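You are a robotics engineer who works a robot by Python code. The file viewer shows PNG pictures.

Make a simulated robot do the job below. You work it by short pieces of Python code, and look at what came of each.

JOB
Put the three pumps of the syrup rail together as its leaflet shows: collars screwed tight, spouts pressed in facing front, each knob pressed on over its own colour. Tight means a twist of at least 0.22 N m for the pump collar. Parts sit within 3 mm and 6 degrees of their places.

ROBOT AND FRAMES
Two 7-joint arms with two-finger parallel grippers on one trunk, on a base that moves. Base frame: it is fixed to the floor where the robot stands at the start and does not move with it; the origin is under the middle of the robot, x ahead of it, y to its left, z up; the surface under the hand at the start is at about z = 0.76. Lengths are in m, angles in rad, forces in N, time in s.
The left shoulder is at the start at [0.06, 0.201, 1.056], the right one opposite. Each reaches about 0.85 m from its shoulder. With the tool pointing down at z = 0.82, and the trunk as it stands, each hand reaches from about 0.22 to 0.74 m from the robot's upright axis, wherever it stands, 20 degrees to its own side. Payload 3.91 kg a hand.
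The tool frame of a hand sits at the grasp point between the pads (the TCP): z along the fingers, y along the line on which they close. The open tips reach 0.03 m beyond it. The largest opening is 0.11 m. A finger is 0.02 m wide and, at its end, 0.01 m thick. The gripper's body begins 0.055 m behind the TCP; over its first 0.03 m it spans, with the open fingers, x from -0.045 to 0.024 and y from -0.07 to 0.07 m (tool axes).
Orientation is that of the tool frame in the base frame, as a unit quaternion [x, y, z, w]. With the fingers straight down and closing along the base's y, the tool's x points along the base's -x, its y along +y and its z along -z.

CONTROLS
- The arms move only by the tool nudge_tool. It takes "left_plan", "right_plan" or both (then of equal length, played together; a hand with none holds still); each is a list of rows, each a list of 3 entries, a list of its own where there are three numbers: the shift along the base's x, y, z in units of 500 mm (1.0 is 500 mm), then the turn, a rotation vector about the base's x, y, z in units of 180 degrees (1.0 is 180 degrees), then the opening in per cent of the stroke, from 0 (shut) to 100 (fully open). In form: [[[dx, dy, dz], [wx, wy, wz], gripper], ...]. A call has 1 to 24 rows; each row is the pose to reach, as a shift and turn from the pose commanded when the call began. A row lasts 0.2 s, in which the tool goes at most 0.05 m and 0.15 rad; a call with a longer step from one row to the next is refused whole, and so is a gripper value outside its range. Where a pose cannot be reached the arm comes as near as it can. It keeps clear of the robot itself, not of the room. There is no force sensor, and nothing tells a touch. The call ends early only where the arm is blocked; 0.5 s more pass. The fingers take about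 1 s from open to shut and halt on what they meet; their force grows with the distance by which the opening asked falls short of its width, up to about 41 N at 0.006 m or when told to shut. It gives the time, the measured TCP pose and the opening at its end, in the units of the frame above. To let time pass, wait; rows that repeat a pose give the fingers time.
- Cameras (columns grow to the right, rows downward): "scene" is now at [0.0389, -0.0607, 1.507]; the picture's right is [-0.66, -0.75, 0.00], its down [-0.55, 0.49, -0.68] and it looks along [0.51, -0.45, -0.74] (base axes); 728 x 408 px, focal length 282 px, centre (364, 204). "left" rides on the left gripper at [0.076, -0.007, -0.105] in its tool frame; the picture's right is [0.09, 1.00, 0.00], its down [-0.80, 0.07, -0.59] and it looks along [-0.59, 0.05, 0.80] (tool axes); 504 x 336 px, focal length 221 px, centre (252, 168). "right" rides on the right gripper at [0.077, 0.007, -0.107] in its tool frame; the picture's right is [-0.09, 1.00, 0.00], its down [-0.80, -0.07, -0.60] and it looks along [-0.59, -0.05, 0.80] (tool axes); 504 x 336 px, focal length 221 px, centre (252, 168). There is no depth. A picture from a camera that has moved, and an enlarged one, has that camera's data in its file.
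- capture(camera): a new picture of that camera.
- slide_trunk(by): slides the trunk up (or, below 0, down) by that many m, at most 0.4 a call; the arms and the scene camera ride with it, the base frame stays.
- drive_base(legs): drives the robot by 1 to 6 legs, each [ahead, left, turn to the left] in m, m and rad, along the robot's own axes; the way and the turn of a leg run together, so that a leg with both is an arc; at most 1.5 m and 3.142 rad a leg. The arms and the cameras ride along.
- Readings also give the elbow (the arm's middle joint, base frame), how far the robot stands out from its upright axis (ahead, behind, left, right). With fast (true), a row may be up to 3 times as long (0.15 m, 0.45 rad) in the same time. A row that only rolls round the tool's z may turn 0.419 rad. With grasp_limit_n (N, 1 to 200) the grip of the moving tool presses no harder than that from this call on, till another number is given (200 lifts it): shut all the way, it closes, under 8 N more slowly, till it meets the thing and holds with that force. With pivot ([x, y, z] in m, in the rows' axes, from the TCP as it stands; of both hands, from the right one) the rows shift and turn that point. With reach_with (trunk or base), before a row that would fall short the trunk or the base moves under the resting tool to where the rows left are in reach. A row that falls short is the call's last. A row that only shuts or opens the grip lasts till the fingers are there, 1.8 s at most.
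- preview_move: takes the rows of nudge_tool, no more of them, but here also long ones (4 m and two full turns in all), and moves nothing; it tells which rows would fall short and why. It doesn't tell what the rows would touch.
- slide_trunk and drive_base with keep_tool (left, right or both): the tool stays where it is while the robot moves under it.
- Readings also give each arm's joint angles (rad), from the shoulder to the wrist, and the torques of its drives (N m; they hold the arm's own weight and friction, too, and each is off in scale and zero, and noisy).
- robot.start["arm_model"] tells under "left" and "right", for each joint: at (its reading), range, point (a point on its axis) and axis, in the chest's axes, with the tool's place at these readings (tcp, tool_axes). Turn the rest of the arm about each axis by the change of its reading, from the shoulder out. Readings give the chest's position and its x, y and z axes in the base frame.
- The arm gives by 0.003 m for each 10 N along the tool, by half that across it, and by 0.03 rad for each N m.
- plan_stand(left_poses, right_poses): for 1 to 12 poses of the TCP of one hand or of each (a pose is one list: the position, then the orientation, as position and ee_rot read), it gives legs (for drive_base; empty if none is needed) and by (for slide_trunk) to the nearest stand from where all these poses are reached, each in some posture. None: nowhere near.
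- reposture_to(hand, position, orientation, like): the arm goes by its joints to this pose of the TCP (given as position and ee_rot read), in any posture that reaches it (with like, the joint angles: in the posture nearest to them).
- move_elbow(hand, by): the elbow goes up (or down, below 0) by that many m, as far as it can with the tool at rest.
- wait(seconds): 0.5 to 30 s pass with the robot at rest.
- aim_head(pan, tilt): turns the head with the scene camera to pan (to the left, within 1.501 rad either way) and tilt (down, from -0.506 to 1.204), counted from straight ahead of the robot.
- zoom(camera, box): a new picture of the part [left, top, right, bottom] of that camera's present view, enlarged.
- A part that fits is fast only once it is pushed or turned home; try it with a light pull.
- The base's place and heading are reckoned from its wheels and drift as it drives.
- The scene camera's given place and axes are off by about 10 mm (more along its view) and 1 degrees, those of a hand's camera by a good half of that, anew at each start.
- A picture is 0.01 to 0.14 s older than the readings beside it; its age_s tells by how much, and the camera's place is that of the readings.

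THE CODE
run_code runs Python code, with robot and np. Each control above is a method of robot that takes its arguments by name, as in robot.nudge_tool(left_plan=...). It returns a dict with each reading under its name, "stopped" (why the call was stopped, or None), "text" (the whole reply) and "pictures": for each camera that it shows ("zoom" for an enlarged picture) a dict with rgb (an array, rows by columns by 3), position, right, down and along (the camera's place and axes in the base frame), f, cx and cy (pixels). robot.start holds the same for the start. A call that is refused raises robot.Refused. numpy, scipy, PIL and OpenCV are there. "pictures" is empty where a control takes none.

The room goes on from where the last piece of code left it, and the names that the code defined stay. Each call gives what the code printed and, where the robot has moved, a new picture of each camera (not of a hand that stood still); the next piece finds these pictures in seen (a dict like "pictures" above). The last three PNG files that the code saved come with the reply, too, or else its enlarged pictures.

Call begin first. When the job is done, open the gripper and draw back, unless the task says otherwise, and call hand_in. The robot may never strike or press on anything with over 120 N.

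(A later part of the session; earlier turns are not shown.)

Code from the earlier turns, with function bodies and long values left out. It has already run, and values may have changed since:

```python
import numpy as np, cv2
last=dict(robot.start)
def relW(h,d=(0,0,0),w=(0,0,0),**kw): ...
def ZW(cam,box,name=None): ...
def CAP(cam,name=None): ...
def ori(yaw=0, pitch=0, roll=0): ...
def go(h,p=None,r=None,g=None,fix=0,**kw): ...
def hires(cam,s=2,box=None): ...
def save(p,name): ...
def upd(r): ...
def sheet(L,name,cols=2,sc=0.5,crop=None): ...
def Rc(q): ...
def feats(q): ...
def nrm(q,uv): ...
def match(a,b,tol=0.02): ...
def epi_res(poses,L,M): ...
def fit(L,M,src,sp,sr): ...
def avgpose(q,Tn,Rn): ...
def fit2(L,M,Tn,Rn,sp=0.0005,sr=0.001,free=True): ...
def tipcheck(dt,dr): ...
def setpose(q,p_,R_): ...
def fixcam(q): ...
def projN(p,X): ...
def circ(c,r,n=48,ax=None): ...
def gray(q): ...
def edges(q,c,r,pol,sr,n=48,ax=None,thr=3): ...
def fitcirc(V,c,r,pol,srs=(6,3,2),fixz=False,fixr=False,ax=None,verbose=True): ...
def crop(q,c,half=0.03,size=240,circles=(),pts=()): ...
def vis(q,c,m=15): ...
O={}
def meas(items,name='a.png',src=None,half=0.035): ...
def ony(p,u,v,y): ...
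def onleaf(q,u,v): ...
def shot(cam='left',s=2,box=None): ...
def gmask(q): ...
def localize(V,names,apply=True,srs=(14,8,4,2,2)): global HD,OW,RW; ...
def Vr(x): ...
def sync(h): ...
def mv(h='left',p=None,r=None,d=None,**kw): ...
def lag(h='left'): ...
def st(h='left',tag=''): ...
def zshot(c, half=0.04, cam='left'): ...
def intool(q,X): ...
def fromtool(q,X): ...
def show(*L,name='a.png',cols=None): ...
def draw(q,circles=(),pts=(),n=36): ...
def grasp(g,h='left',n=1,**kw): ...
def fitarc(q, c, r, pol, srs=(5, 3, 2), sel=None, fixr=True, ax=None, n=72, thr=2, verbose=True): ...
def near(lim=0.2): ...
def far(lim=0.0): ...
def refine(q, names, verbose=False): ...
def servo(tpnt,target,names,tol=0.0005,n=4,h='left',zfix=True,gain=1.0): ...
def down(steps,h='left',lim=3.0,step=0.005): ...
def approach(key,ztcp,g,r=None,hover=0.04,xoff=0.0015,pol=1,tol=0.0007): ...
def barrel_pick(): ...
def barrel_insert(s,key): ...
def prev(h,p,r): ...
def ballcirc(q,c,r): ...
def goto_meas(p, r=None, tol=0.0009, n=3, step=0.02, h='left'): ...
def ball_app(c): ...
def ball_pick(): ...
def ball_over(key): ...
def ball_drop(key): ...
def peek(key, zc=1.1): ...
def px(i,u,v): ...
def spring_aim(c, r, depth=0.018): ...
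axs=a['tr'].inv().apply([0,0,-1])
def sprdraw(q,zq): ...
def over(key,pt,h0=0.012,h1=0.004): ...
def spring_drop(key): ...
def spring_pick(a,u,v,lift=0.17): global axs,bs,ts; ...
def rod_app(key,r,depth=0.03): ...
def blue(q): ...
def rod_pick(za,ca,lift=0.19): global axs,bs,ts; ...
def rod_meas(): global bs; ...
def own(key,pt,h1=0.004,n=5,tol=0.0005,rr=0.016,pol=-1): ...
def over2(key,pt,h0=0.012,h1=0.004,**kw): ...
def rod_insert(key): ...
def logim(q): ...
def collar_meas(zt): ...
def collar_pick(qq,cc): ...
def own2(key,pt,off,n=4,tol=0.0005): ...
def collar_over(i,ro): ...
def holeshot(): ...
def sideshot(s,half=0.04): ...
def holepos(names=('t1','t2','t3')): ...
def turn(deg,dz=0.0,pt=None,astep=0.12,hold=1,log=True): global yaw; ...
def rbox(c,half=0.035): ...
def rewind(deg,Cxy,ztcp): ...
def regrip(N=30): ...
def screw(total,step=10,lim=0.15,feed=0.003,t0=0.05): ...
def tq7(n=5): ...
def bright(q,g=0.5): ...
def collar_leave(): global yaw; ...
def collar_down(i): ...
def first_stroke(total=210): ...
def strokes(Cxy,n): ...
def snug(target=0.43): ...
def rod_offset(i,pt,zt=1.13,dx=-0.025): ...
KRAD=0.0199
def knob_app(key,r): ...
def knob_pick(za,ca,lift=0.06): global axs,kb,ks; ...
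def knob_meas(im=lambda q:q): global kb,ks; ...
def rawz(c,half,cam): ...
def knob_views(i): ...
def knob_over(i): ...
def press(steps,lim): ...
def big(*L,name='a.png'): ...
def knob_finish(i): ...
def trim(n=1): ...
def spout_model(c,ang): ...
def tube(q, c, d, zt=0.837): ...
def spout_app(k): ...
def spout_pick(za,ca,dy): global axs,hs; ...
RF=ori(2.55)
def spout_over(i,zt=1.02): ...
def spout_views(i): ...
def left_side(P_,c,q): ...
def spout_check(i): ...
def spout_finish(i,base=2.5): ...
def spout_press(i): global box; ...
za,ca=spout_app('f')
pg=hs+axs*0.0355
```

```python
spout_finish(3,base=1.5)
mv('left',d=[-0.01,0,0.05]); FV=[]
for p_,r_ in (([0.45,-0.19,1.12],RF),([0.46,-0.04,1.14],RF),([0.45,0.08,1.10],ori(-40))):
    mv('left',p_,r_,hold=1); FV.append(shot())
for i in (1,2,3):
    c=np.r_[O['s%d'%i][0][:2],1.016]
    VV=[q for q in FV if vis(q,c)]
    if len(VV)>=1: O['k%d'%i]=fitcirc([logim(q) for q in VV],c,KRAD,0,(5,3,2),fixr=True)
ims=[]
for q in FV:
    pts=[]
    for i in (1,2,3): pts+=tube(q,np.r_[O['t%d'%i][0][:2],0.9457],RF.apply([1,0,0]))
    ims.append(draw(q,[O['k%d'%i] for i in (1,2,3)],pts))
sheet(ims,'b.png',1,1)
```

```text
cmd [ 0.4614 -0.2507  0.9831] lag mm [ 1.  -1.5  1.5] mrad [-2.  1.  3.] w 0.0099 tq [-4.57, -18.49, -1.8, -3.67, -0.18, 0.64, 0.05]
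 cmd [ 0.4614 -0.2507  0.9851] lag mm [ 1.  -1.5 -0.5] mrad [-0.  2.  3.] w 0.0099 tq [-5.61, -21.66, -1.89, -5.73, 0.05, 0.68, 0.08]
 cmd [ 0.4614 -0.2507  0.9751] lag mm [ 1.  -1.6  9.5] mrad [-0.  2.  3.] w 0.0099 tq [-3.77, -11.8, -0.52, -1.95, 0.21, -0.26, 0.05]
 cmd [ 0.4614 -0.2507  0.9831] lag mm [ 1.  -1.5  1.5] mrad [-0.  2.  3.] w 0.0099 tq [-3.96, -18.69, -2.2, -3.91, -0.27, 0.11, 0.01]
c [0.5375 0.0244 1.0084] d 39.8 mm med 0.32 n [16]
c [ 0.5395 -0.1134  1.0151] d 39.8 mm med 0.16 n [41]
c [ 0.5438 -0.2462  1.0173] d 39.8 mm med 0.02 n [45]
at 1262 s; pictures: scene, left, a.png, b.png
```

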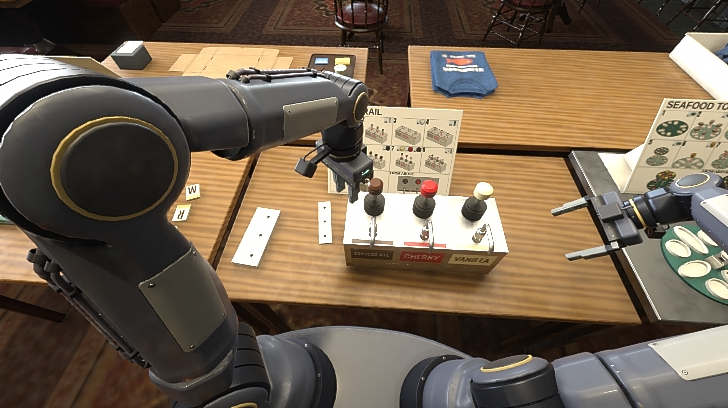

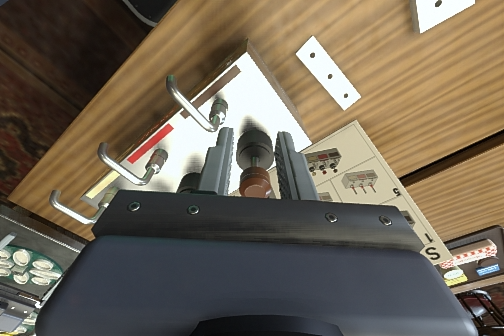

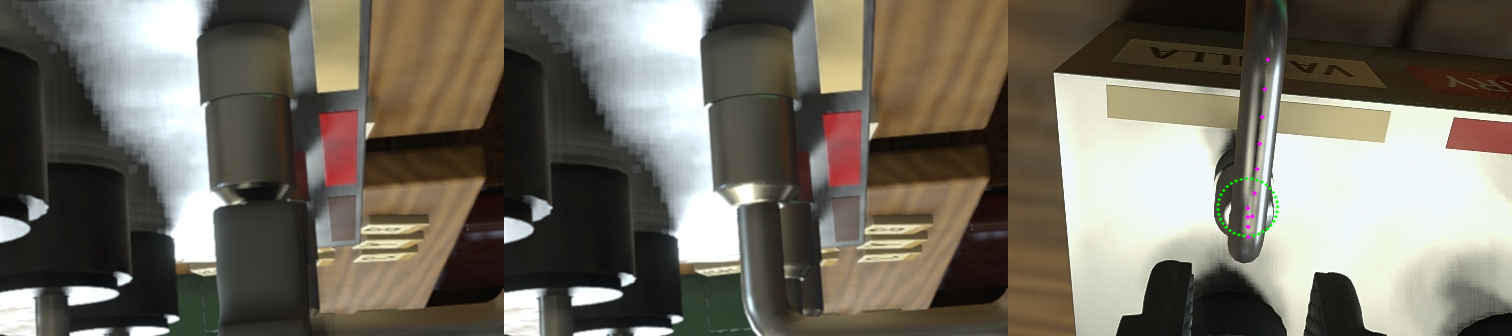

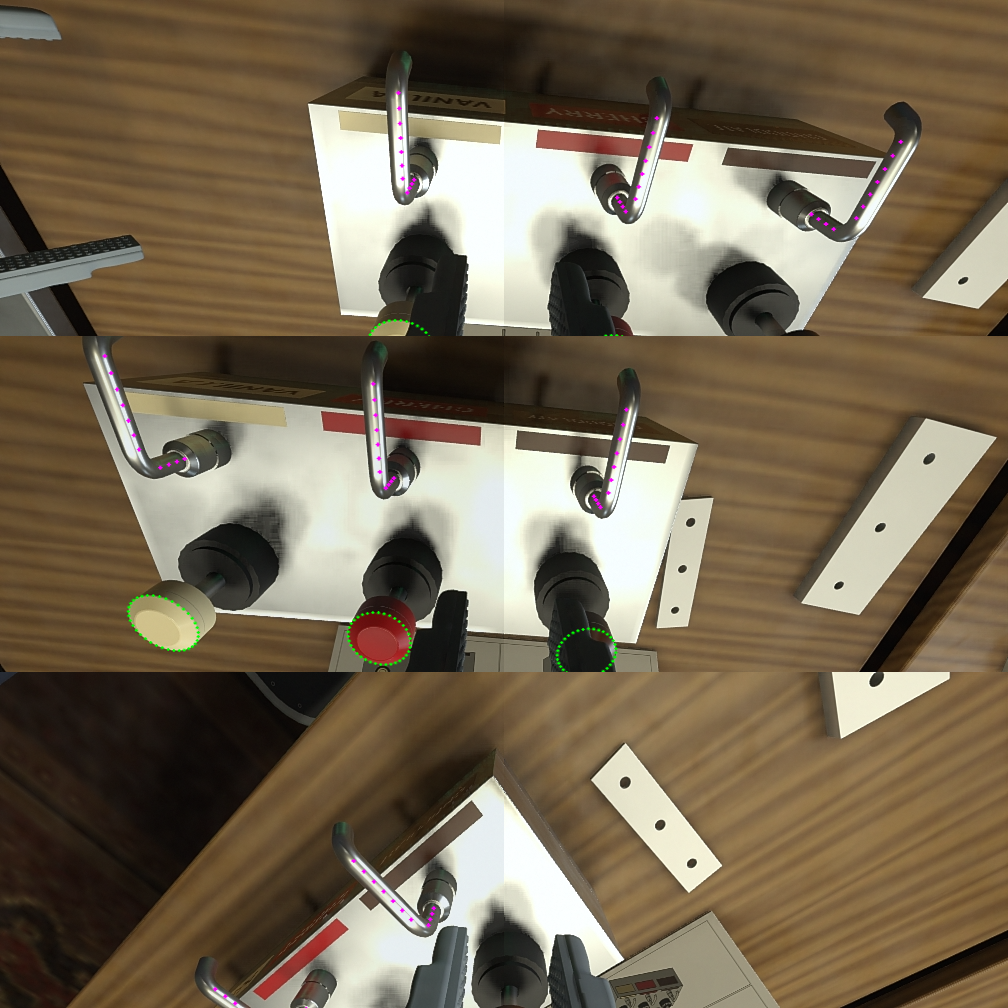

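```python
mv('left',[0.38,0.33,1.12],ori(0),g=100,hold=3)
mv('right',[0.36,-0.46,1.05],ori(68,42),hold=1)
zr=zshot([0.52,-0.11,0.965],0.085,'right')
circles=[(np.r_[O['s%d'%i][0][:2],z_],r_) for i in (1,2,3) for z_,r_ in ((1.016,KRAD),(0.953,0.024))]
big(draw(zr,circles),zr,name='b.png')
mv('right',[0.30,-0.48,1.12],ori(45,10))
upd(robot.wait(seconds=2))
save(ZW('scene',[335,170,515,280]),'a.png'); print(last['left_grip_width'],last['right_grip_width'])
```

```text
0.1099 0.1101
at 1270 s; pictures: scene, right, left, b.png, a.png
```

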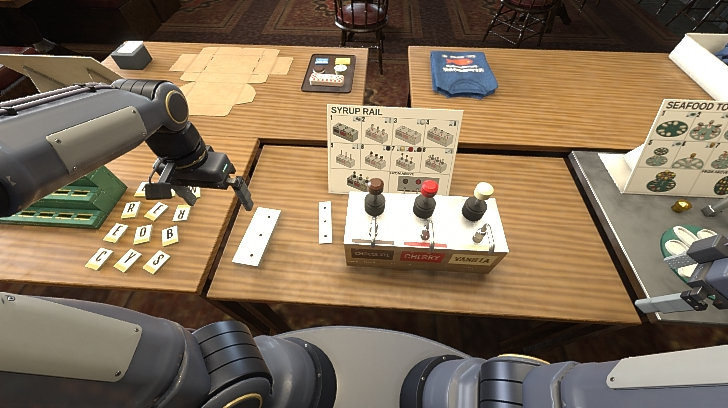

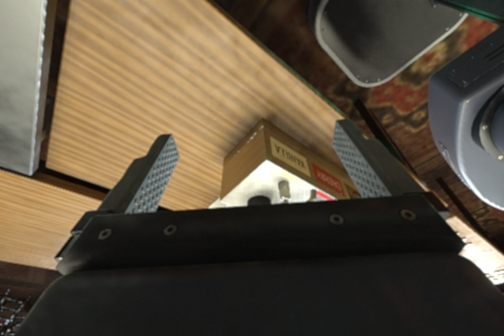

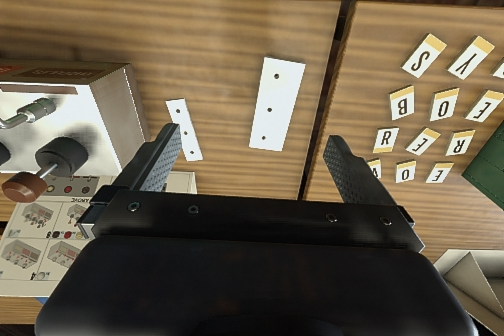

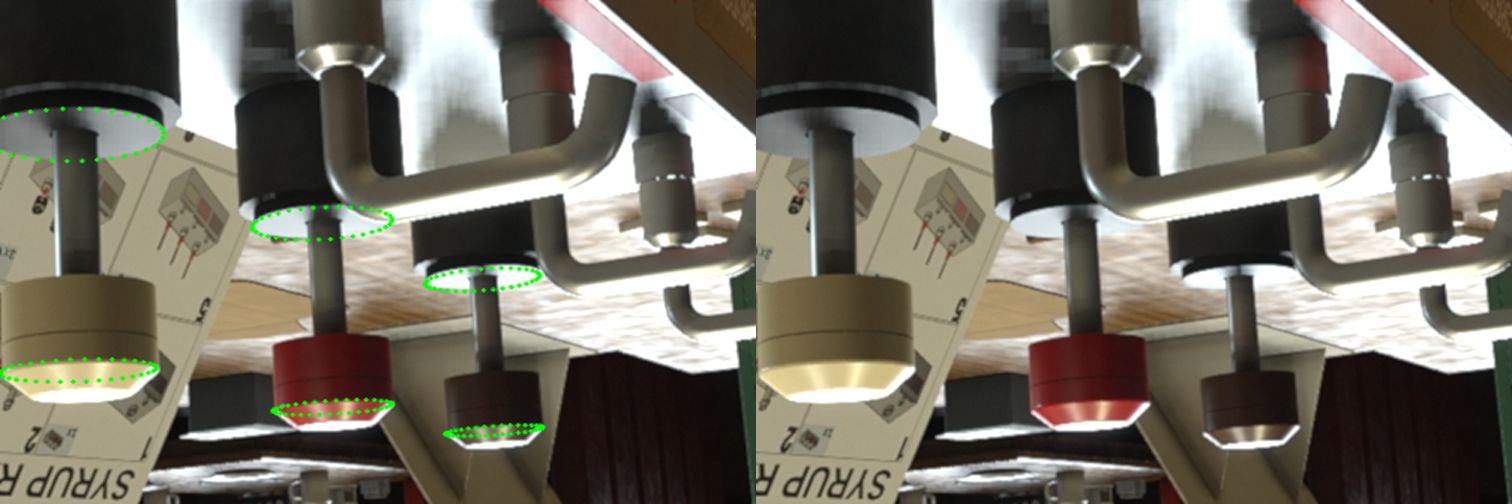

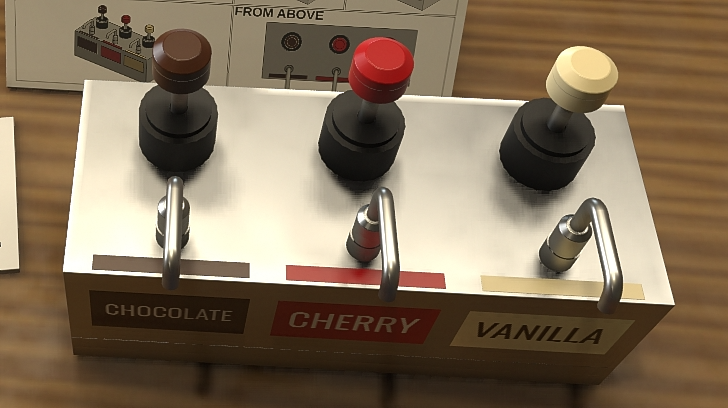

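```python
r = robot.capture(camera="scene")
print(r["text"][:1500])
from PIL import Image
Image.fromarray(r["pictures"]["scene"]["rgb"]).resize((1456,816)).save("final_scene.png")
```

```text
taken
at 1270 s; pictures: final_scene.png
```

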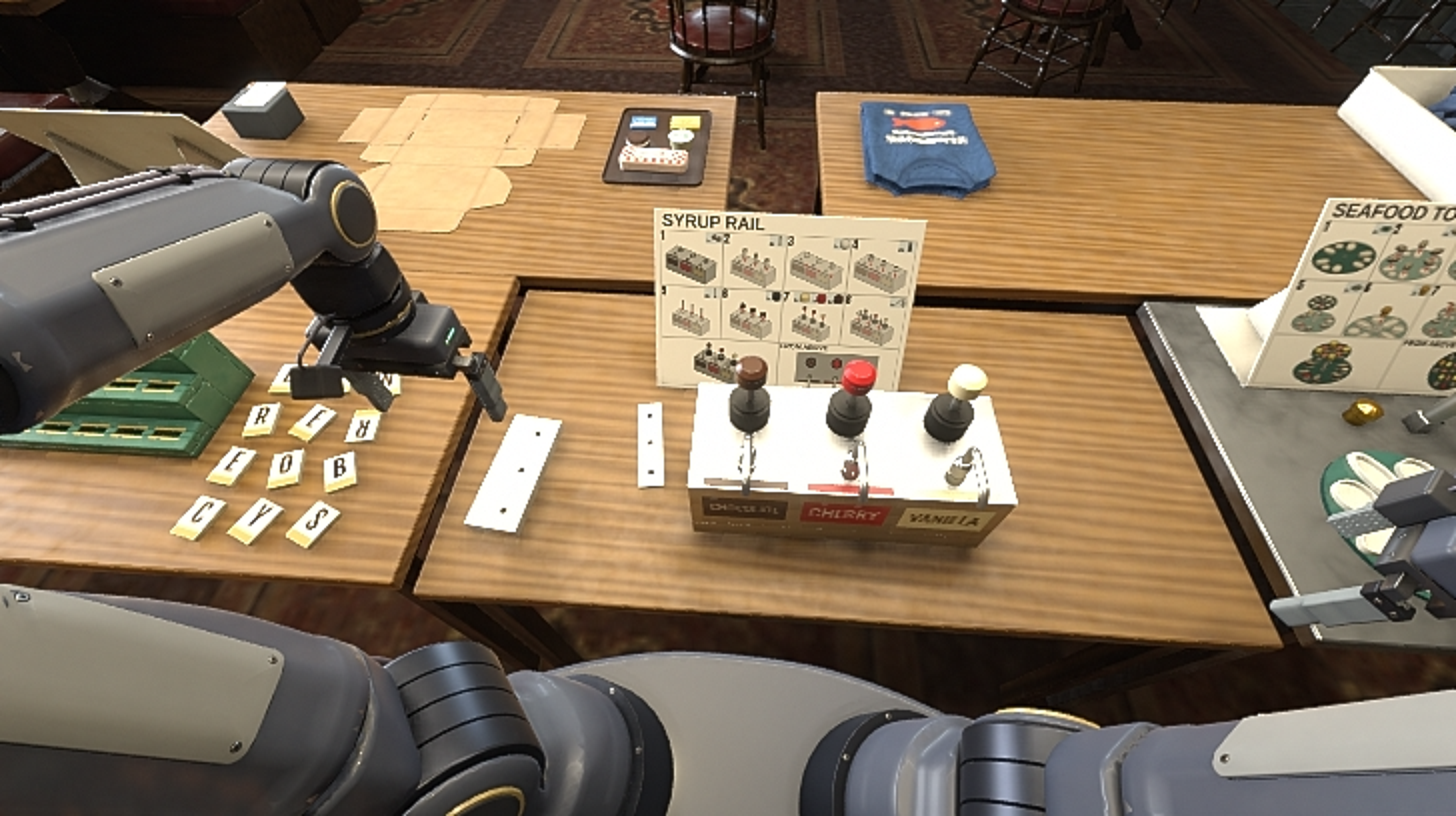

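Request:
hand_in()

```text
Handed in.
```

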